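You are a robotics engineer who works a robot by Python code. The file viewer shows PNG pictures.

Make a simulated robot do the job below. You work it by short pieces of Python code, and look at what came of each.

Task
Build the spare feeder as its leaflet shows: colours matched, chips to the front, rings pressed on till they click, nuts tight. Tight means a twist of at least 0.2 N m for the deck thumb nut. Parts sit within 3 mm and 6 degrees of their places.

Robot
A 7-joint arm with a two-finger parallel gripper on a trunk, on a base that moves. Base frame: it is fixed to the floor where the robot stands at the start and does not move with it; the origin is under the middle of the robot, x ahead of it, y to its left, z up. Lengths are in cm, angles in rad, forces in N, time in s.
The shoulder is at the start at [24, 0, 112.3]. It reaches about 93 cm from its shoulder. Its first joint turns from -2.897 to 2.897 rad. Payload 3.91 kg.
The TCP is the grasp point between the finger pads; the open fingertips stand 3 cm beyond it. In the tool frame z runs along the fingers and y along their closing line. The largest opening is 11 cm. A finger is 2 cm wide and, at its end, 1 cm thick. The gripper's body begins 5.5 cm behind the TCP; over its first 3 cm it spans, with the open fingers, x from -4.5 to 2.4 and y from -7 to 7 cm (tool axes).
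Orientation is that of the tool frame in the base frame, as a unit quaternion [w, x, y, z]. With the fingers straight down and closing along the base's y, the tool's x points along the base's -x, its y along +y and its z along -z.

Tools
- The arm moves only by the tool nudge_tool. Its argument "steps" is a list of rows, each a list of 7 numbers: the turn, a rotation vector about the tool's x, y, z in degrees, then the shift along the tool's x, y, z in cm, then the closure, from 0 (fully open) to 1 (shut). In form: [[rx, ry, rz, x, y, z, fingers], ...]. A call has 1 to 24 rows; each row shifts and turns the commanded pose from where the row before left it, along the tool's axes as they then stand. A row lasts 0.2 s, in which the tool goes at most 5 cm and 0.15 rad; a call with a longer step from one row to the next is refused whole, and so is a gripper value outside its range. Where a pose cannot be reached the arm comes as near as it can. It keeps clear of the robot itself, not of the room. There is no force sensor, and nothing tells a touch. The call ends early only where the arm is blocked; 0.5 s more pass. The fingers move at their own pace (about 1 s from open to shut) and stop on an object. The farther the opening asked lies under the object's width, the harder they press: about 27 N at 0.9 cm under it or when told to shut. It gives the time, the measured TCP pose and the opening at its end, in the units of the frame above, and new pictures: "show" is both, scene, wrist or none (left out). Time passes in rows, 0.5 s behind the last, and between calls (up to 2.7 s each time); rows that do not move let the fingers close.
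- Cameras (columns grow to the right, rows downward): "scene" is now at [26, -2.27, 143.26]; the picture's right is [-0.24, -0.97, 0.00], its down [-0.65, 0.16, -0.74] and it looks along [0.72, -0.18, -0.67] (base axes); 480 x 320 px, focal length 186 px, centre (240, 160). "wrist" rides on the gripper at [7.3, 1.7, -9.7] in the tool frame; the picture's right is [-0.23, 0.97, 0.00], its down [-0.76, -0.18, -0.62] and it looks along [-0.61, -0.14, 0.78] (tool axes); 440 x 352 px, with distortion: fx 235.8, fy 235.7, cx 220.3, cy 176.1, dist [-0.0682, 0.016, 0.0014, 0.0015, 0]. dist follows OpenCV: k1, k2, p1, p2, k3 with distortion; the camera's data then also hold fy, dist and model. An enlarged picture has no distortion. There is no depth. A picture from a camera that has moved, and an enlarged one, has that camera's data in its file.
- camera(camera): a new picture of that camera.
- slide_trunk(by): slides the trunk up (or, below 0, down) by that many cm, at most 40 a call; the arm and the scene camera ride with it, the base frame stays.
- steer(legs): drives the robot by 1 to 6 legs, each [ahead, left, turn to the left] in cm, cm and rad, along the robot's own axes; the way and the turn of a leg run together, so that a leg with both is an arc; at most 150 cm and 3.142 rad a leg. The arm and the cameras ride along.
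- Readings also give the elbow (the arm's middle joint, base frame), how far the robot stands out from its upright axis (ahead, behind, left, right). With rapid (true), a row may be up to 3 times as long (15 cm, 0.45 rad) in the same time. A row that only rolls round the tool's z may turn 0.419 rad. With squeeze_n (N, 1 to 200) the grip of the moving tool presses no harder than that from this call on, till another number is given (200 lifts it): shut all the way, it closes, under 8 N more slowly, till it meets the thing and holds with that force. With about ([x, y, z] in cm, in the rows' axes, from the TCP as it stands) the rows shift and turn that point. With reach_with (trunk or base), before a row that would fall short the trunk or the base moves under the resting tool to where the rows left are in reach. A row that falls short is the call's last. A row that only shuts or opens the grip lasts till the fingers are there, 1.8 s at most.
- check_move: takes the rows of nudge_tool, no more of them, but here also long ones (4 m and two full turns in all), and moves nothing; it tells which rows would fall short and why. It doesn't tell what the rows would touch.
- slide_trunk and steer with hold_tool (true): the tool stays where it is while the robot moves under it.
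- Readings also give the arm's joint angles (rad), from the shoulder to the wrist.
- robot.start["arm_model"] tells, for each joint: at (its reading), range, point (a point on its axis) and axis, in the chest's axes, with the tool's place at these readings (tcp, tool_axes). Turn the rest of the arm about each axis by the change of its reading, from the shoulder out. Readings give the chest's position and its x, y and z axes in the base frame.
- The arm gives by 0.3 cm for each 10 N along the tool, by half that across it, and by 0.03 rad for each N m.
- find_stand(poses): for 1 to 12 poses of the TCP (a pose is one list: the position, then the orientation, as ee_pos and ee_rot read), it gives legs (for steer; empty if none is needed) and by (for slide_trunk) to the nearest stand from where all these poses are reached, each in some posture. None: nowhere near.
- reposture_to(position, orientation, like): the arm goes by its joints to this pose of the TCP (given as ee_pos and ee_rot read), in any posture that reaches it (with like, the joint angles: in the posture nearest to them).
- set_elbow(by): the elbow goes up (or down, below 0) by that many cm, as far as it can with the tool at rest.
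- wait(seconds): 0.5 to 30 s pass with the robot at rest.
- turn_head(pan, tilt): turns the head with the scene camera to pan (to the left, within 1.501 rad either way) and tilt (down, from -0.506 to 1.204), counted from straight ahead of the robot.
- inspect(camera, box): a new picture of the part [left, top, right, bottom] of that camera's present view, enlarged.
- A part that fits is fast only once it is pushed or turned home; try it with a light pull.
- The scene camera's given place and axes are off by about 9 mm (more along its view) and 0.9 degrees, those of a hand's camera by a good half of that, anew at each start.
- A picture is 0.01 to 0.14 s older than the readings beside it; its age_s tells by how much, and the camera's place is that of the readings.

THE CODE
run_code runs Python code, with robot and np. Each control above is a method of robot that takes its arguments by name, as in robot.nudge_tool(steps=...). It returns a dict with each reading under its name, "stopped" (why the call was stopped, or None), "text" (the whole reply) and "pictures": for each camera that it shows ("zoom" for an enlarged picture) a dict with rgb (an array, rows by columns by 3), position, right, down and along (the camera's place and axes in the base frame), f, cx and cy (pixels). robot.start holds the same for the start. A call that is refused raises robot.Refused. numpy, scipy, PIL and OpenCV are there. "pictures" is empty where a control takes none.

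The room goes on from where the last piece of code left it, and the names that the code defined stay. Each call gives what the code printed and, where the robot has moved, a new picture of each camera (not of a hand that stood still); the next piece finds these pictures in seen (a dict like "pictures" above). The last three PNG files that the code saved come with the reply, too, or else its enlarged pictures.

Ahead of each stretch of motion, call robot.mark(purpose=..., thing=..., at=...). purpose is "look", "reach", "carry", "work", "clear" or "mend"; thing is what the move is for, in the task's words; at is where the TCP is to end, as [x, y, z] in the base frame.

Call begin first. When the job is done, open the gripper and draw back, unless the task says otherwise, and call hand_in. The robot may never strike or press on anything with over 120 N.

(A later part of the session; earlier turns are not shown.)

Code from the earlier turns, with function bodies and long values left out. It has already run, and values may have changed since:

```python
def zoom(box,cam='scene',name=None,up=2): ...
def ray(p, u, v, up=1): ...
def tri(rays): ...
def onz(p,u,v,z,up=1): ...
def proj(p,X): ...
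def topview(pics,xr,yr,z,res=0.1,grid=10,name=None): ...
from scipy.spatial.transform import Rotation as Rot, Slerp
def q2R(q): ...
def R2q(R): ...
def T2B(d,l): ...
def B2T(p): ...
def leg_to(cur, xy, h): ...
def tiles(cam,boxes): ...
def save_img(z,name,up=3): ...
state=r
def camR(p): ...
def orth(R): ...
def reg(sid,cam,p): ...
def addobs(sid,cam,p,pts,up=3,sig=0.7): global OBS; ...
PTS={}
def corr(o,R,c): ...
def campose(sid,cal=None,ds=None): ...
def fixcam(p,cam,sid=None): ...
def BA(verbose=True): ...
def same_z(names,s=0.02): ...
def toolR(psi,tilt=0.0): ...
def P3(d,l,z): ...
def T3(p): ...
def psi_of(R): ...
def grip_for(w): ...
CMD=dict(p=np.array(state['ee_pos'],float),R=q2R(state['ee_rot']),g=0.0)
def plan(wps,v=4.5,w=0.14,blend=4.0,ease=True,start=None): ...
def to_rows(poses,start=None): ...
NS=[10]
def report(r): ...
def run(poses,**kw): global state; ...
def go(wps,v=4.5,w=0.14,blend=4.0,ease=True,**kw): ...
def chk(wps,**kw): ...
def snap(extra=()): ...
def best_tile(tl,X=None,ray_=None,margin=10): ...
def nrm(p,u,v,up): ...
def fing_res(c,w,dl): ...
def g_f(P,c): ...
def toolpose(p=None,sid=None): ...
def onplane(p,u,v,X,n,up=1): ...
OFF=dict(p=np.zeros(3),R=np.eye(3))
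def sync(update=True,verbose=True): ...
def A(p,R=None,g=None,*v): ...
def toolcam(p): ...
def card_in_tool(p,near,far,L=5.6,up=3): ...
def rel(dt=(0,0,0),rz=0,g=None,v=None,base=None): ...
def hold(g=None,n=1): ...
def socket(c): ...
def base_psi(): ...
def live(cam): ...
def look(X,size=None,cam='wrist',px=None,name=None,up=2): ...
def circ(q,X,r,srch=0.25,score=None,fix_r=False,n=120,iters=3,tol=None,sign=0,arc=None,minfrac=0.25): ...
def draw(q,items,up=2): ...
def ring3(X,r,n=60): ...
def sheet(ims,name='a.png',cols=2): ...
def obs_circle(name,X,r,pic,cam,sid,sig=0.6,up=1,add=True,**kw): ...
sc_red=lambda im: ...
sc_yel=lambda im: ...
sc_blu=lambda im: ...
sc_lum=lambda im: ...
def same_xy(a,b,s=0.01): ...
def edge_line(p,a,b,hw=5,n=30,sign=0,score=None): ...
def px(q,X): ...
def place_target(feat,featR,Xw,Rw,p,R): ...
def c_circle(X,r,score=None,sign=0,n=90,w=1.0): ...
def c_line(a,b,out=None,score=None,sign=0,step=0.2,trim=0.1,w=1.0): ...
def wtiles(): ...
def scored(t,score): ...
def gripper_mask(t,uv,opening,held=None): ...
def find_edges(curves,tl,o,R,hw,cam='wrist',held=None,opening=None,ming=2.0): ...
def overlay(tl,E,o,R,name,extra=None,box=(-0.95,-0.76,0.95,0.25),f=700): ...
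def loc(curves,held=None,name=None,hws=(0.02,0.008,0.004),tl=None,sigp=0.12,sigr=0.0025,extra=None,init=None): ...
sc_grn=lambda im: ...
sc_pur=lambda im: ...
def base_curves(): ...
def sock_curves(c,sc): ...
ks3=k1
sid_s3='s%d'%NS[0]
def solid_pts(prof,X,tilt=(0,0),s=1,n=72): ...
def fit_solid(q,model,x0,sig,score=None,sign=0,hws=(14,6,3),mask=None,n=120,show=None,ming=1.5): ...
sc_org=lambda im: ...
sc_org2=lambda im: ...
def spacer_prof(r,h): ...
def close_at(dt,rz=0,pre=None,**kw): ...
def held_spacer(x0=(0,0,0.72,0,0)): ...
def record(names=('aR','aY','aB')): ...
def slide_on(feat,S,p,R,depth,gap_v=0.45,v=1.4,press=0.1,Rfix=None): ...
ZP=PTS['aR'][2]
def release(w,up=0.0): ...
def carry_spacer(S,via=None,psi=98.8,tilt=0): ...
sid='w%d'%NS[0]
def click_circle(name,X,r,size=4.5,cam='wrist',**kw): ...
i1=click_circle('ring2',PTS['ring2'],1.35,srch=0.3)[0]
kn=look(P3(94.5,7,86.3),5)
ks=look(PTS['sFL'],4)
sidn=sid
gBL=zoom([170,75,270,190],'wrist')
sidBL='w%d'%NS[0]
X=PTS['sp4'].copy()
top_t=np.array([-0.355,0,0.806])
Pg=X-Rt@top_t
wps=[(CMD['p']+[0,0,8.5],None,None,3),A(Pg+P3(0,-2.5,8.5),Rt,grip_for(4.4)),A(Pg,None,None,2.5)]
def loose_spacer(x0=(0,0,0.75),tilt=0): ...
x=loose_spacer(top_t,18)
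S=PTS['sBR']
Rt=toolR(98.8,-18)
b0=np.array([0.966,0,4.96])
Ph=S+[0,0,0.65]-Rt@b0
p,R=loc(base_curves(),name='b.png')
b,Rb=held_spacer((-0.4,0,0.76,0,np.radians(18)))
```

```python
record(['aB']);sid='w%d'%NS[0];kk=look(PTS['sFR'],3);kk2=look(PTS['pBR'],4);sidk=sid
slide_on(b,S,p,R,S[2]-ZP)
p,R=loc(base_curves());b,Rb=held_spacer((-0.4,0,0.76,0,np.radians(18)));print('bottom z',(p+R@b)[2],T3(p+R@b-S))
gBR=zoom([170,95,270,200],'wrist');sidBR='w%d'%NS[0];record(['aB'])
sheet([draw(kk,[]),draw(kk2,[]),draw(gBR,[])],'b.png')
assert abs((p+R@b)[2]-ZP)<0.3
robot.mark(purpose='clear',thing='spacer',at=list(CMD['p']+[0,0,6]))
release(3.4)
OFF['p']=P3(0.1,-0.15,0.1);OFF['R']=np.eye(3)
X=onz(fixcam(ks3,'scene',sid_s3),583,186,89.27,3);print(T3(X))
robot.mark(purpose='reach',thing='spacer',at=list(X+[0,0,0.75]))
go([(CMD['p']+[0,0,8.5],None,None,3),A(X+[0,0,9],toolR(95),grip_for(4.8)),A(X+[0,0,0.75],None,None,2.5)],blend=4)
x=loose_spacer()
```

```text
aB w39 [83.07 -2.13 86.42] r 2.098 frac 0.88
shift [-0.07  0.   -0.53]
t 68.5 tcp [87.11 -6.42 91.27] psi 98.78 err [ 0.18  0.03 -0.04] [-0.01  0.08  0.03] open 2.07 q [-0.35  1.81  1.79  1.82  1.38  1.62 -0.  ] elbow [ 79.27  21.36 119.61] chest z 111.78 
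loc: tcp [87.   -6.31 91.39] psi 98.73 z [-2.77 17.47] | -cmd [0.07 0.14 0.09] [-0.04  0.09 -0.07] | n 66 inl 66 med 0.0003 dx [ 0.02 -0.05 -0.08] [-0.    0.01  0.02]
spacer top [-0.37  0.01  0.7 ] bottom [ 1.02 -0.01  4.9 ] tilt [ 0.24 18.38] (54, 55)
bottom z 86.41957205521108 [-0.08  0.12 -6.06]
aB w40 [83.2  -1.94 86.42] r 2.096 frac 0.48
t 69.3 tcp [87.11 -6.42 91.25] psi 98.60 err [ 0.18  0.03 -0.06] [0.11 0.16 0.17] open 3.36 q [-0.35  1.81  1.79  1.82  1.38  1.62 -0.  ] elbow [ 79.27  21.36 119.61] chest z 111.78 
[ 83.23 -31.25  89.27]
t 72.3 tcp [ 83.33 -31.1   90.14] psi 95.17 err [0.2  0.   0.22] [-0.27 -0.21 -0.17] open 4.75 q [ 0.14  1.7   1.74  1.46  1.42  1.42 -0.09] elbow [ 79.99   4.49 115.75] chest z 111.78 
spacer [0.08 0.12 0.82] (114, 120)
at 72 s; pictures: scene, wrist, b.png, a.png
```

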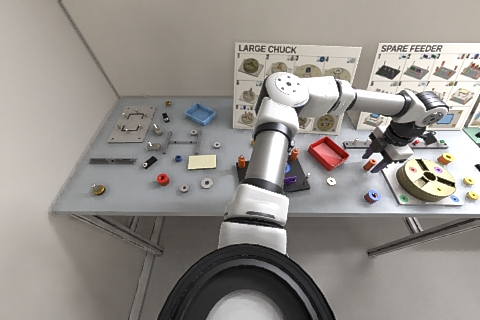

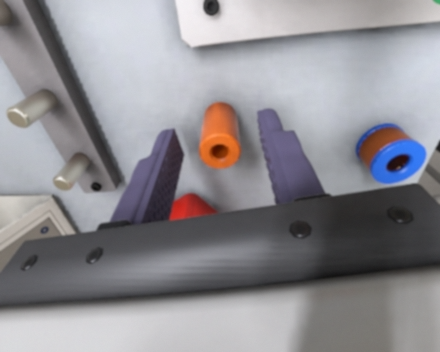

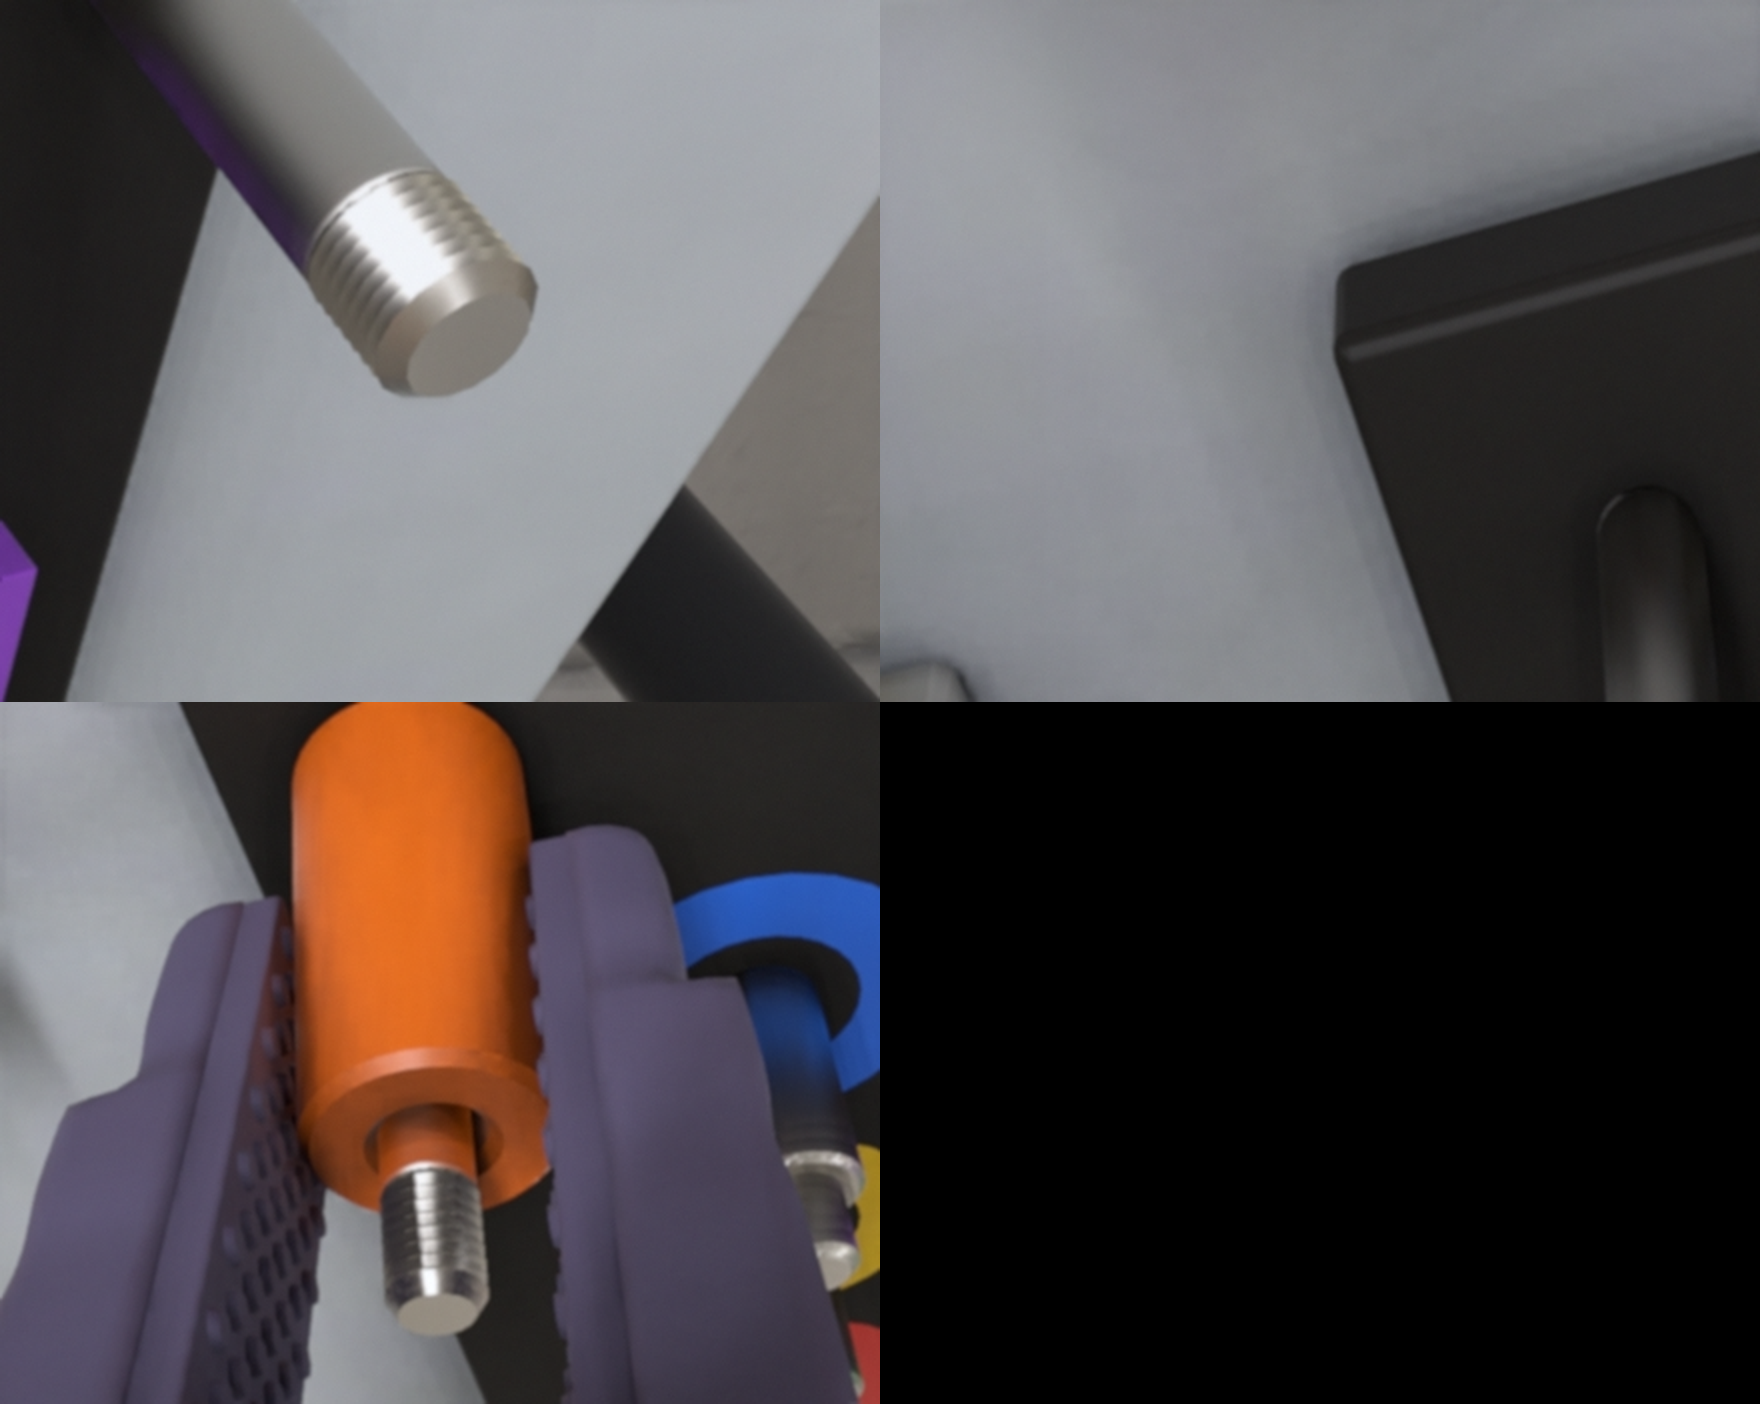

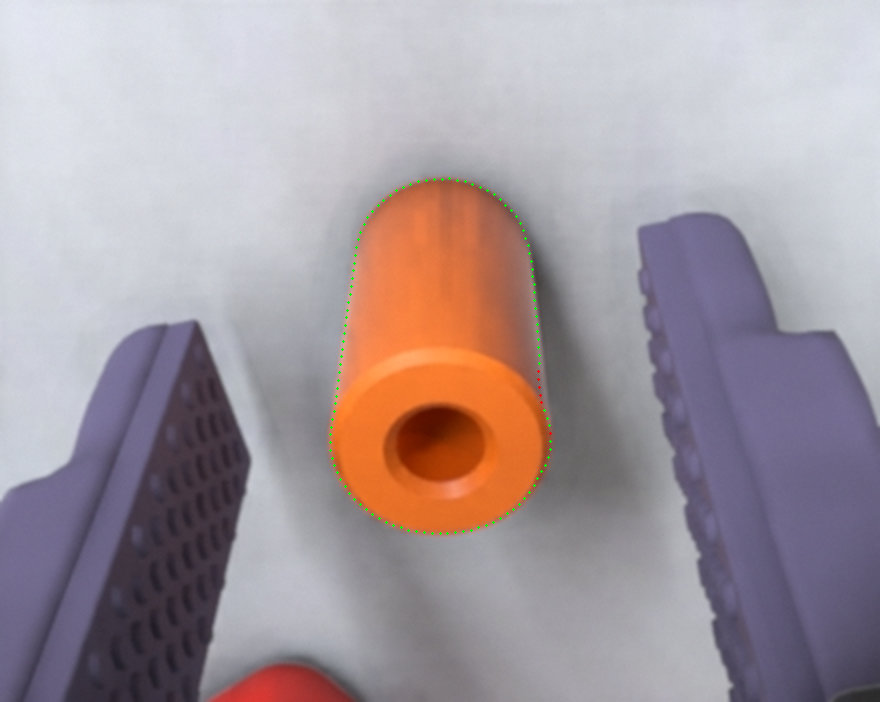

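```python
addobs(sidk,'wrist',kk,dict(sFR=(467,345)),up=2);addobs(sidBR,'wrist',gBR,dict(sBR=(439,1314-702)),up=2)
sid='w%d'%NS[0];g=zoom([150,70,290,200],'wrist');addobs(sid,'wrist',g,dict(sp3=tuple(px(toolcam(g),x))),up=1);addobs(sid_s3,'scene',ks3,dict(sp3=(583,186)))
Xb=onz(fixcam(ks3,'scene',sid_s3),602,793,87.5,3)
kb=look(Xb,7)
i1,Xc,rc=obs_circle('coilB',Xb,1.7,kb,'wrist',sid,srch=0.4,up=2)
i2,Xc,rc=obs_circle('coilB',Xb,1.62,ks3,'scene',sid_s3,srch=0.2,up=2)
sheet([i1,i2],'c.png')
close_at((x[0],x[1],0.05),pre=3.0)
assert 1.8<state['opening']<2.3
S=PTS['sFR'];p,R,b=carry_spacer(S)
```

```text
coilB w42 [ 71.95 -27.79  87.5 ] r 1.687 frac 0.85
coilB s25 [ 71.96 -27.76  87.5 ] r 1.685 frac 0.73
t 73.0 tcp [ 83.36 -31.26  89.96] psi 95.17 err [ 0.34 -0.07  0.09] [-0.27 -0.21 -0.17] open 2.08 q [ 0.14  1.7   1.74  1.46  1.42  1.42 -0.1 ] elbow [ 80.06   4.26 115.68] chest z 111.78 
t 75.6 tcp [76.76 -7.59 98.03] psi 98.84 err [ 0.12 -0.14 -0.07] [-0.25 -0.06 -0.04] open 2.03 q [-0.57  1.84  1.5   2.22  1.31  1.46 -0.23] elbow [ 76.03  28.25 121.43] chest z 111.86 
loc: tcp [76.79 -7.5  98.11] psi 98.78 z [-0.26  0.07] | -cmd [ 0.15 -0.05  0.01] [ 0.07  0.26 -0.02] | n 57 inl 57 med 0.0002 dx [-0.01 -0.06 -0.06] [ 0.04  0.01 -0.03]
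spacer top [0.17 0.   0.72] bottom [ 0.16 -0.01  5.14] tilt [ 0.14 -0.15] (57, 61)
stud in tool [ 0.   -0.    5.63]
at 76 s; pictures: scene, wrist, c.png, b.png, a.png
```

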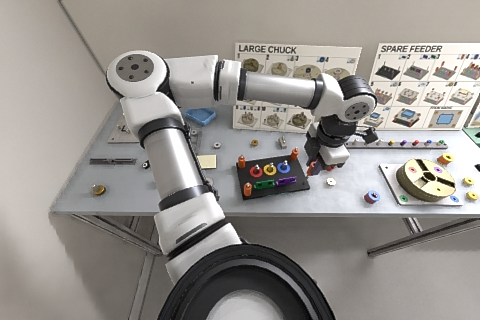

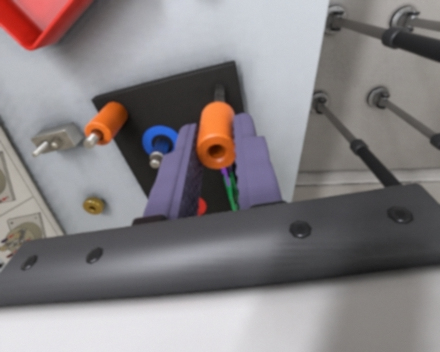

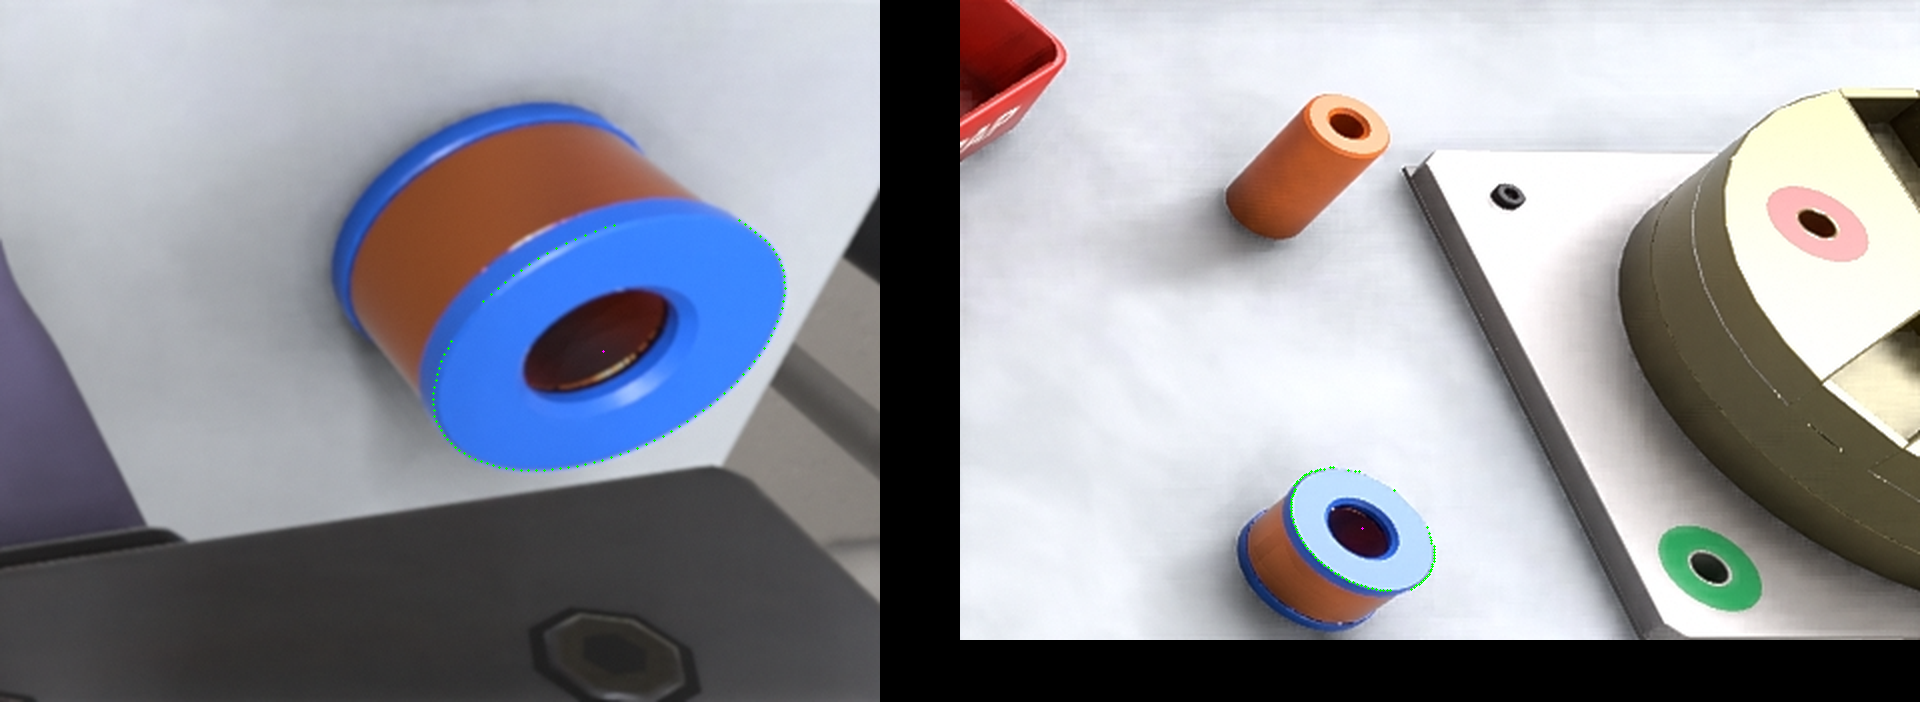

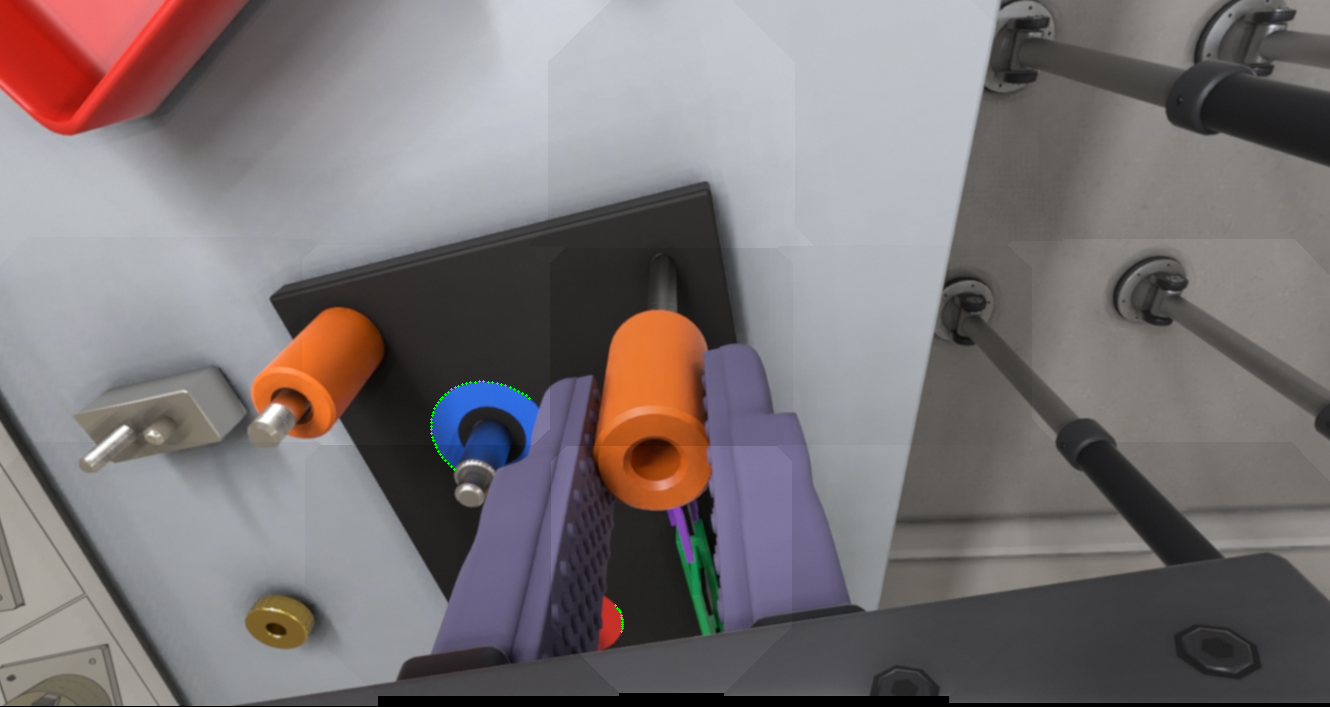

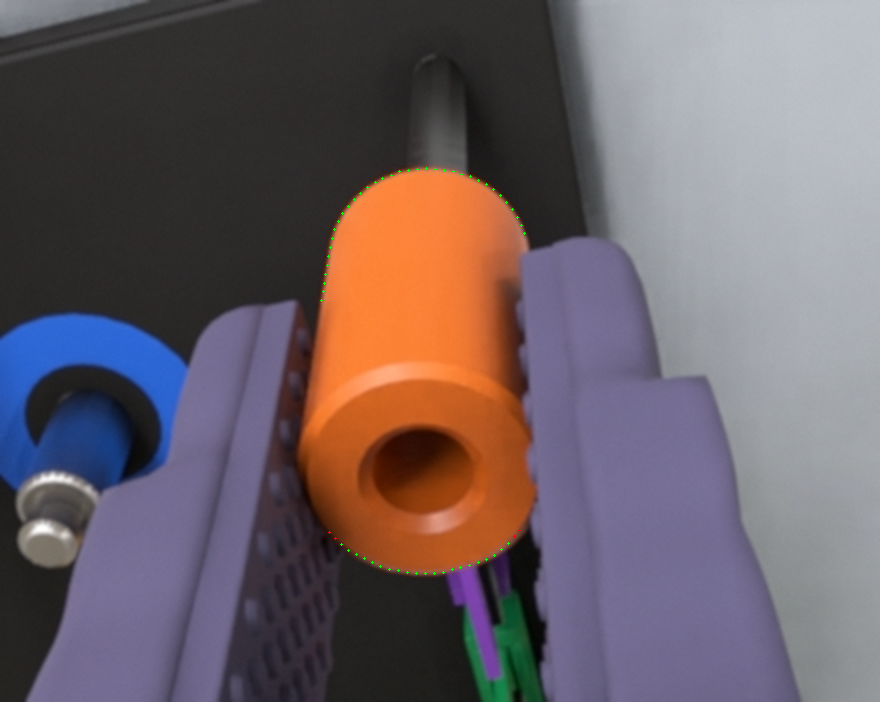

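```python
record(['aB']);sidk='w%d'%NS[0];kk=look(PTS['sBR'],3);kk2=look(P3(94.5,7,86.3),5)
slide_on(b,S,p,R,S[2]-ZP)
p,R=loc(base_curves());b,Rb=held_spacer();print('bottom z',(p+R@b)[2],T3(p+R@b-S))
gFR=zoom([170,75,270,190],'wrist');sidFR='w%d'%NS[0]
sheet([draw(kk,[]),draw(kk2,[]),draw(gFR,[])],'b.png')
assert abs((p+R@b)[2]-ZP)<0.3
def coil_prof(r,h,c=0.06):return [(r-c,0),(r,c),(r,h-c),(r-c,h)]
q=fixcam(kb,'wrist');Xb=P3(71.95,-27.78,87.5)
xx=fit_solid(q,lambda x:solid_pts(coil_prof(x[3],x[4]),x[:3],s=-1),[*Xb,1.75,2.6],[1,1,0.001,0.2,0.5],sc_blu,-1,ming=4);print(T3(xx[:3]),xx[3:],fit_solid.q);save_img(fit_solid.img,'c.png',1)
robot.mark(purpose='clear',thing='spacer',at=list(CMD['p']+[0,0,6]))
release(3.4)
OFF['p']=P3(0.2,-0.05,0.1);OFF['R']=np.eye(3)
robot.mark(purpose='reach',thing='blue coil',at=list(Xb+[0,0,0.6]))
go([(CMD['p']+[0,0,7],None,None,3),A(Xb+[0,0,8],toolR(98),grip_for(5.6)),A(Xb+[0,0,0.75],None,None,2.5)],blend=4)
g=zoom([150,70,290,200],'wrist',name='a.png',up=2);sync(False)
```

```text
aB w44 [83.17 -1.94 86.42] r 2.100 frac 0.53
shift [-0.03  0.16 -0.49]
t 77.7 tcp [76.74 -7.38 91.57] psi 98.84 err [ 0.13 -0.1   0.12] [-0.16  0.02 -0.04] open 2.03 q [-0.55  1.77  1.66  2.25  1.47  1.38 -0.26] elbow [ 77.12  28.12 118.56] chest z 111.86 
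loc: tcp [76.76 -7.26 91.59] psi 98.79 z [-0.23  0.08] | -cmd [0.16 0.02 0.14] [ 0.08  0.23 -0.01] | n 45 inl 43 med 0.0001 dx [-0.04  0.01 -0.02] [-0.01 -0.02 -0.  ]
spacer top [0.14 0.02 0.72] bottom [ 0.17 -0.01  5.14] tilt [0.52 0.29] (48, 52)
bottom z 86.44860493808949 [ 0.01  0.08 -6.03]
[ 71.9  -27.73  87.5 ] [1.69 2.65] (97, 106)
t 78.5 tcp [76.98 -7.25 91.52] psi 98.84 err [0.38 0.04 0.07] [-0.16  0.02 -0.04] open 3.44 q [-0.56  1.77  1.66  2.25  1.47  1.38 -0.26] elbow [ 77.08  28.41 118.65] chest z 111.86 
t 81.1 tcp [ 71.87 -27.72  88.1 ] psi 98.03 err [ 0.12  0.01 -0.05] [-0.23  0.11 -0.03] open 5.63 q [ 0.07  1.72  1.76  1.86  1.47  1.34 -0.48] elbow [ 80.35   6.7  116.39] chest z 111.71 
cam-tcp [ 71.97 -27.57  88.21] psi 98.00 zaxis(deg) [-0.43 -0.07] | minus cmd [0.22 0.16 0.06] [-0.07  0.43 -0.  ]
at 81 s; pictures: scene, wrist, b.png, c.png, a.png
```

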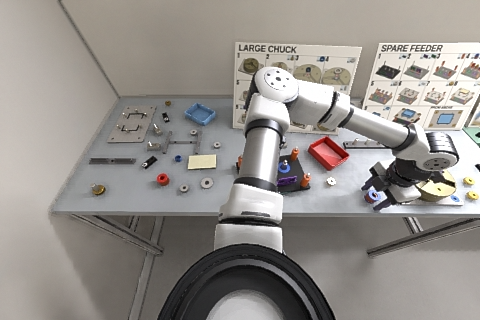

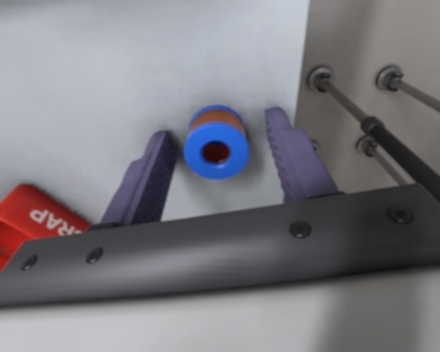

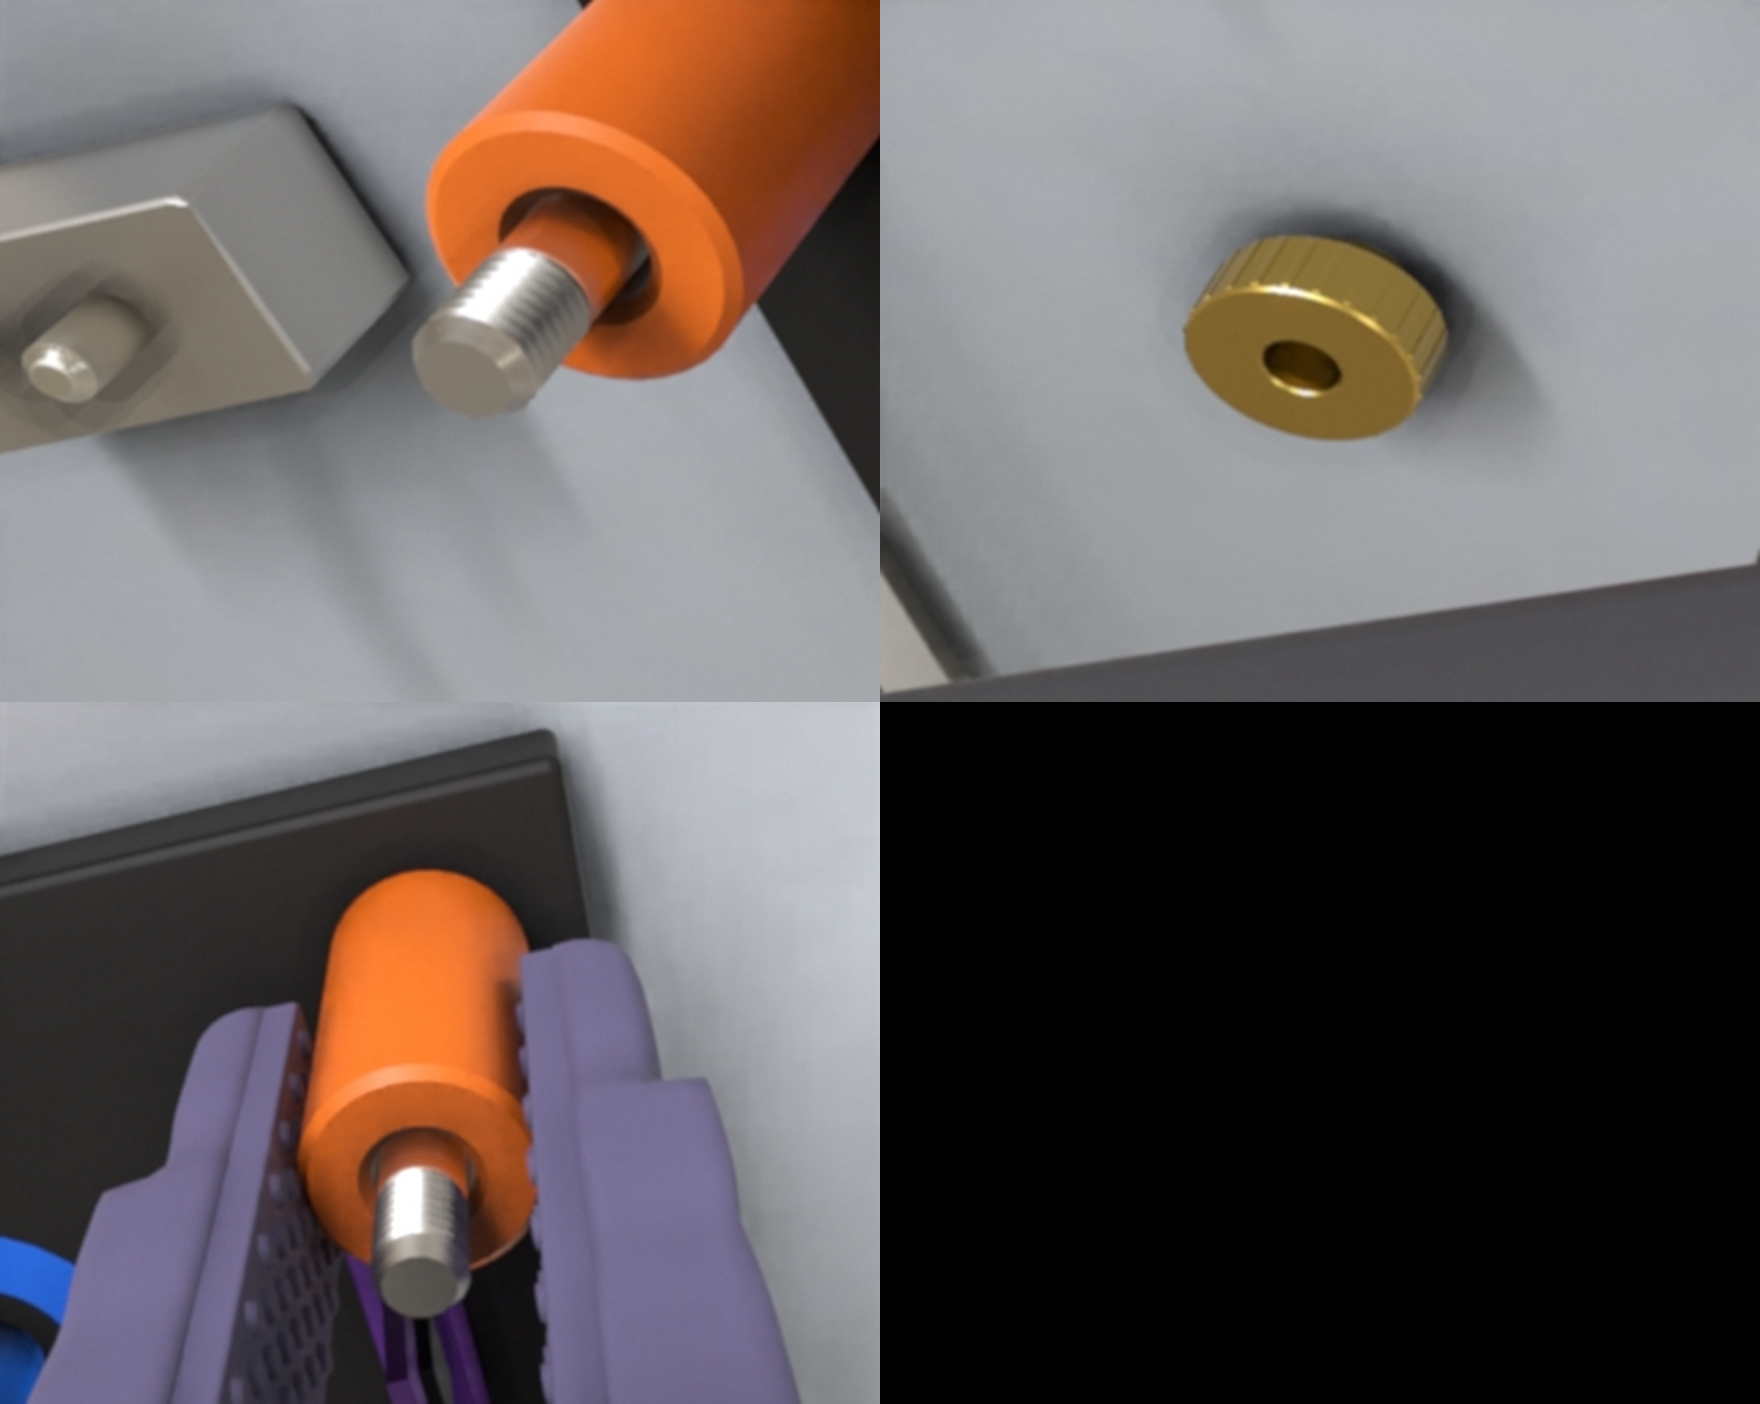

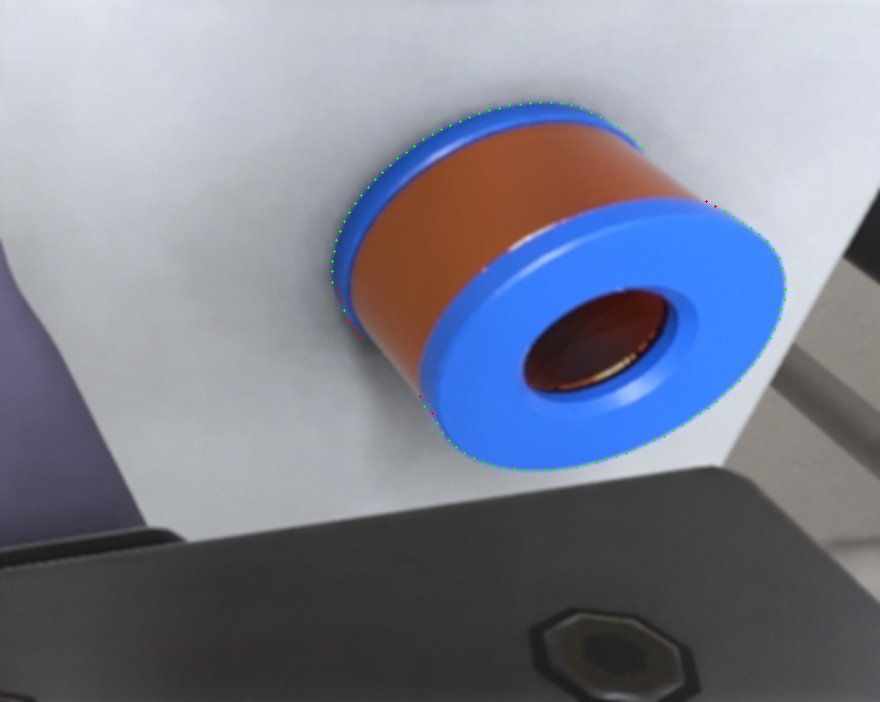

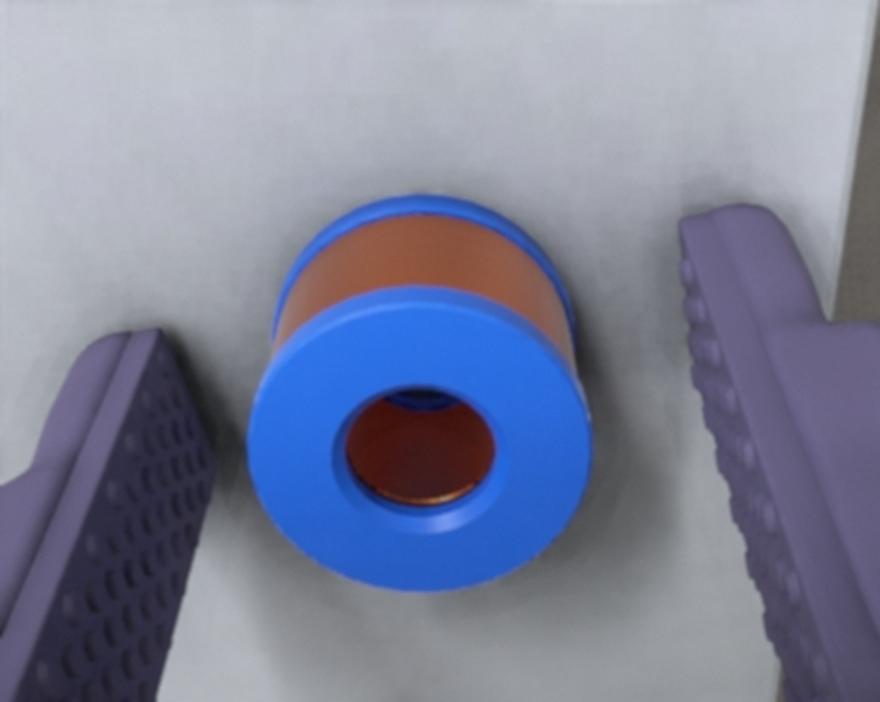

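```python
addobs(sidk,'wrist',kk,dict(sBR=(462,375)),up=2);addobs(sidk,'wrist',kk2,dict(nutB=(1302-880,366)),up=2);addobs(sidFR,'wrist',gFR,dict(sFR=(420,1287-702)),up=2)
def fit_coil(sc,x0=(0,0,0.7),held=False):
    g=zoom([150,70,290,200],'wrist');q=toolcam(g)
    mask=(lambda P,N:gripper_mask(g,P+N*3,state['opening'])&(np.abs(N[:,0])>0.7)) if held else None
    x=fit_solid(q,lambda x:solid_pts(coil_prof(1.695,2.62),x[:3],x[3:]),[*x0,0,0],[1,1 if not held else 0.1,0.2,0.005,0.005 if not held else 0.02],sc,-1,hws=(22,8,3),mask=mask,ming=3)
    b=x[:3]+Rot.from_rotvec([x[3],x[4],0]).apply([0,0,2.62]);print('coil top',x[:3],'bottom',b,'tilt',np.degrees(x[3:]),fit_solid.q);save_img(fit_solid.img,'a.png',1);return x[:3],b
t,b=fit_coil(sc_blu)
assert abs(t[2]-0.7)<0.2
close_at((t[0],t[1],b[2]-3.18),pre=4.2)
assert 3.0<state['opening']<3.5
def carry_coil(k,sc):
    S=PTS['t'+k];OFF['p']=P3(0.13,-0.03,0.12);OFF['R']=np.eye(3)
    robot.mark(purpose='carry',thing={'R':'red','Y':'yellow','B':'blue'}[k]+' coil',at=list(PTS['a'+k]+[0,0,3.18]))
    h=CMD['p'].copy();h[2]=98
    go([(h,None,None,3.5),A(np.r_[S[:2],98.5],toolR(98.8)),A(S+[0,0,3.8],None,None,2)],blend=3.5)
    p,R=loc(base_curves(),name='b.png',held=[[(-1.8,1.8),(-1.8,1.8),(0.5,3.2)]]);t,b=fit_coil(sc,(0,0,0.56),True);print('post in tool',R.T@(S-p));return S,p,R,b
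BA()
for n_ in PTS:
    if n_[0] in 'asnrt':print(n_,T3(PTS[n_]))
S,p,R,b=carry_coil('B',sc_blu)
```

```text
coil top [ 0.09 -0.07  0.65] bottom [ 0.09 -0.07  3.27] tilt [0.06 0.  ] (105, 119)
t 82.0 tcp [ 72.01 -27.72  88.06] psi 98.03 err [0.17 0.09 0.  ] [-0.23  0.11 -0.03] open 3.33 q [ 0.08  1.72  1.77  1.86  1.47  1.34 -0.48] elbow [ 80.43   6.59 116.21] chest z 111.7 
rms 0.55 n 213
wrist [0.14 0.39 0.56] [-0.24 -0.2  -0.6 ] +- [0.02 0.02 0.02] [0.08 0.07 0.05]
scene [-0.31 -0.96  1.98] [0.18 0.16 0.72] +- [0.11 0.12 0.08] [0.11 0.09 0.07]
  out ('w14', 'pFL') [2.16 1.38]
ring1 [76.07 30.81 86.24]
sBL [84.15 12.29 92.49]
sBR [86.97 -5.88 92.5 ]
sFL [73.89 10.67 92.49]
sFR [76.75 -7.47 92.5 ]
tB [83.16 -2.02 90.1 ]
tR [81.68  7.45 90.09]
tY [82.43  2.71 90.1 ]
ring2 [94.04 21.34 86.24]
sp1 [76.52 45.09 89.3 ]
sp2 [77.24 49.63 89.3 ]
aB [83.17 -2.01 86.43]
aR [81.68  7.45 86.44]
aY [82.43  2.72 86.44]
sp4 [76.1  67.26 89.3 ]
nutB [94.9   7.08 86.41]
sp3 [ 83.2  -31.27  89.3 ]
t 84.8 tcp [83.29 -2.01 93.77] psi 98.35 err [ 0.26 -0.02 -0.01] [-0.27 -0.22  0.45] open 3.33 q [-0.69  1.77  1.61  2.13  1.41  1.44  0.01] elbow [ 74.38  32.76 118.98] chest z 111.7 
loc: tcp [83.3  -2.01 93.95] psi 98.41 z [-0.32  0.21] | -cmd [ 0.27 -0.02  0.17] [ 0.21  0.32 -0.39] | n 76 inl 76 med 0.0002 dx [-0.04 -0.   -0.08] [ 0.01 -0.03  0.01]
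coil top [0.01 0.   0.49] bottom [-0.    0.    3.11] tilt [-0.02 -0.24] (65, 65)
post in tool [0.01 0.12 3.85]
at 85 s; pictures: scene, wrist, b.png, a.png
```

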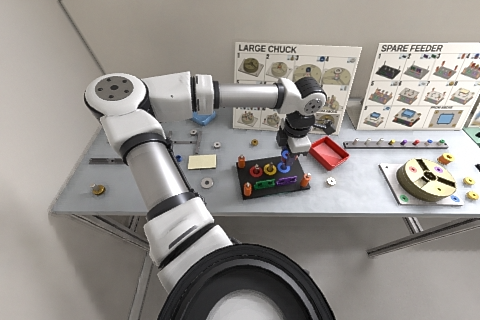

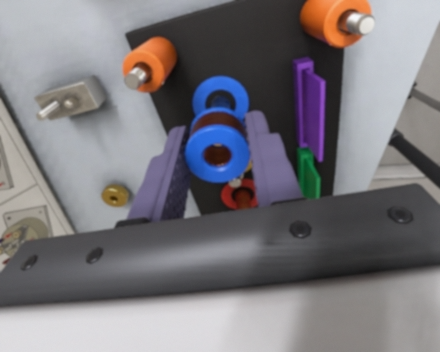

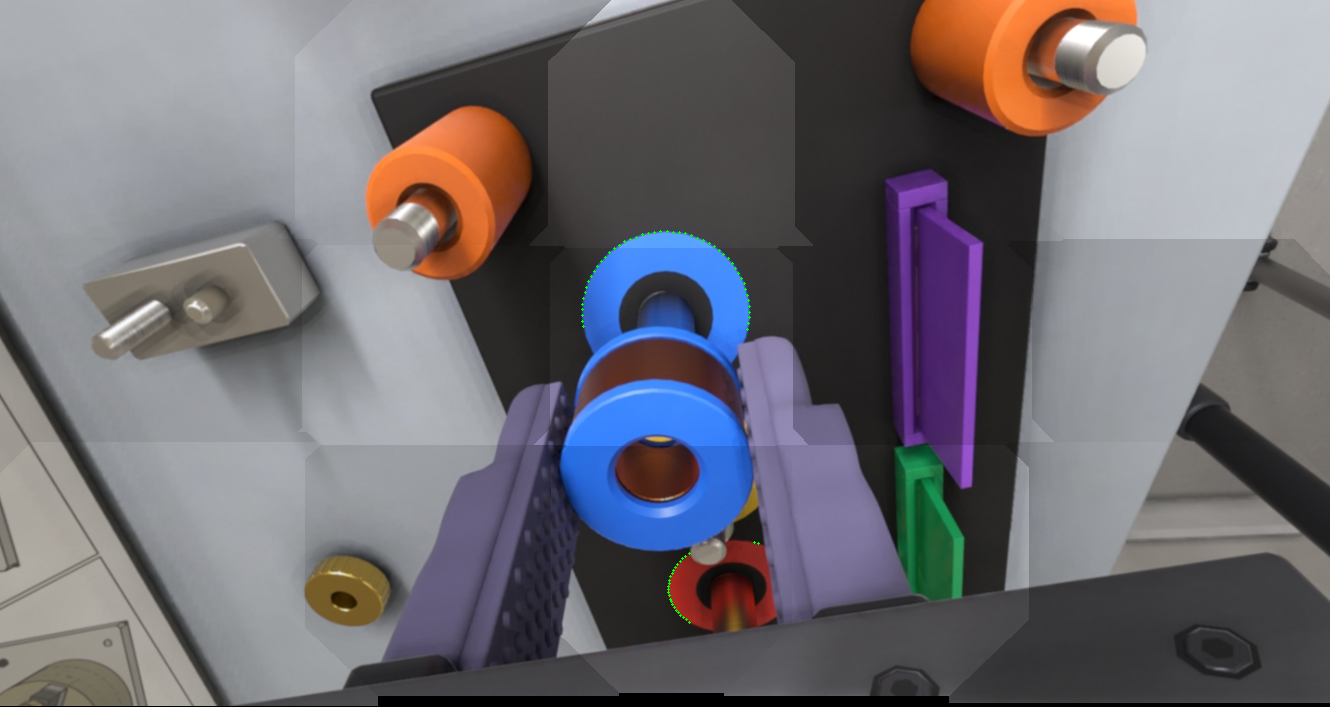

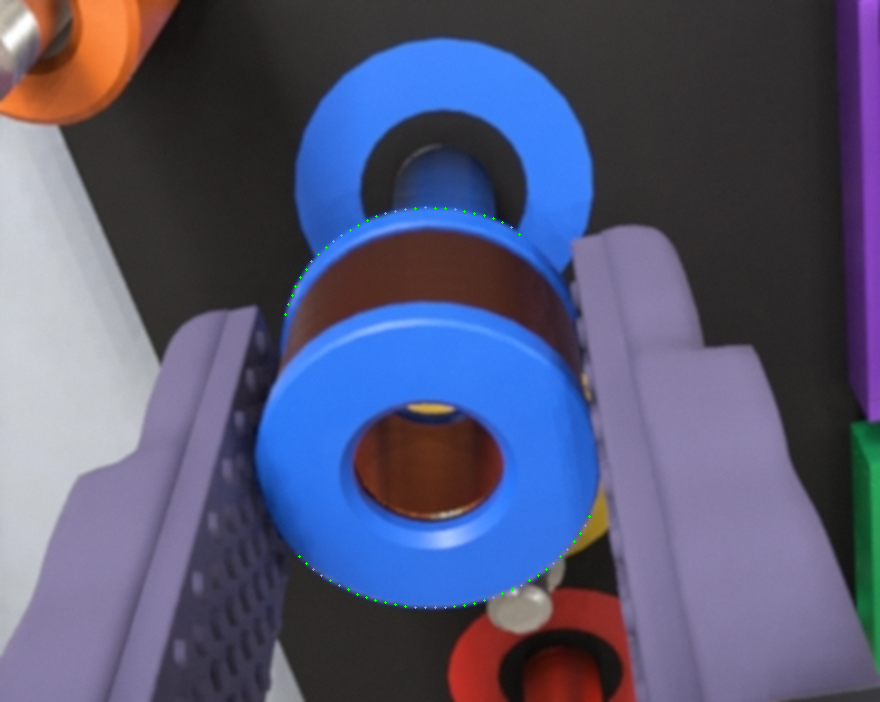

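```python
record(['aB']);sidk='w%d'%NS[0];kk=look(PTS['sBR'],3);kk2=look(PTS['sFR'],3)
ZP=PTS['aR'][2]
slide_on(b,S,p,R,S[2]-ZP,v=0.7,press=0.05)
p,R=loc(base_curves(),held=[[(-1.8,1.8),(-1.8,1.8),(0.5,3.2)]]);t,b=fit_coil(sc_blu,(0,0,0.5),True);print('bottom z',(p+R@b)[2],T3(p+R@b-S))
sheet([draw(kk,[]),draw(kk2,[]),fit_solid.img],'b.png')
assert abs((p+R@b)[2]-ZP)<0.25
robot.mark(purpose='clear',thing='blue coil',at=list(CMD['p']+[0,0,7]))
release(4.5)
OFF['p']=P3(0.28,-0.05,0.1);OFF['R']=np.eye(3)
X=PTS['coilR'].copy();print(T3(X));X[2]=87.5
robot.mark(purpose='reach',thing='red coil',at=list(X+[0,0,0.6]))
go([(CMD['p']+[0,0,9.5],None,None,3),A(X+[0,0,10.5],toolR(95),grip_for(5.4)),A(X+[0,0,0.7],None,None,2.5)],blend=3.5)
t,b=fit_coil(sc_red)
```

```text
aB w49 [83.11 -1.99 86.43] r 2.089 frac 0.67
shift [-0.12 -0.02 -0.74]
t 87.0 tcp [83.14 -2.14 89.46] psi 98.35 err [ 0.22 -0.13  0.13] [-0.11 -0.23  0.45] open 3.33 q [-0.68  1.73  1.71  2.13  1.51  1.38 -0.02] elbow [ 74.86  32.52 116.65] chest z 111.72 
loc: tcp [83.15 -2.01 89.56] psi 98.50 z [-0.1   0.19] | -cmd [0.23 0.   0.24] [ 0.19  0.1  -0.3 ] | n 34 inl 34 med 0.0002 dx [ 0.01 -0.04 -0.03] [ 0.01 -0.    0.01]
coil top [ 0.73  0.14 -0.34] bottom [0.77 0.14 2.28] tilt [-0.02  0.82] (28, 64)
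bottom z 87.28490527499757 [-0.05 -0.77 -2.82]
Traceback (most recent call last):
  File "code54", line 6, in <module>
    assert abs((p+R@b)[2]-ZP)<0.25
           ^^^^^^^^^^^^^^^^^^^^^^^
AssertionError
at 87 s; pictures: scene, wrist, a.png, b.png
```

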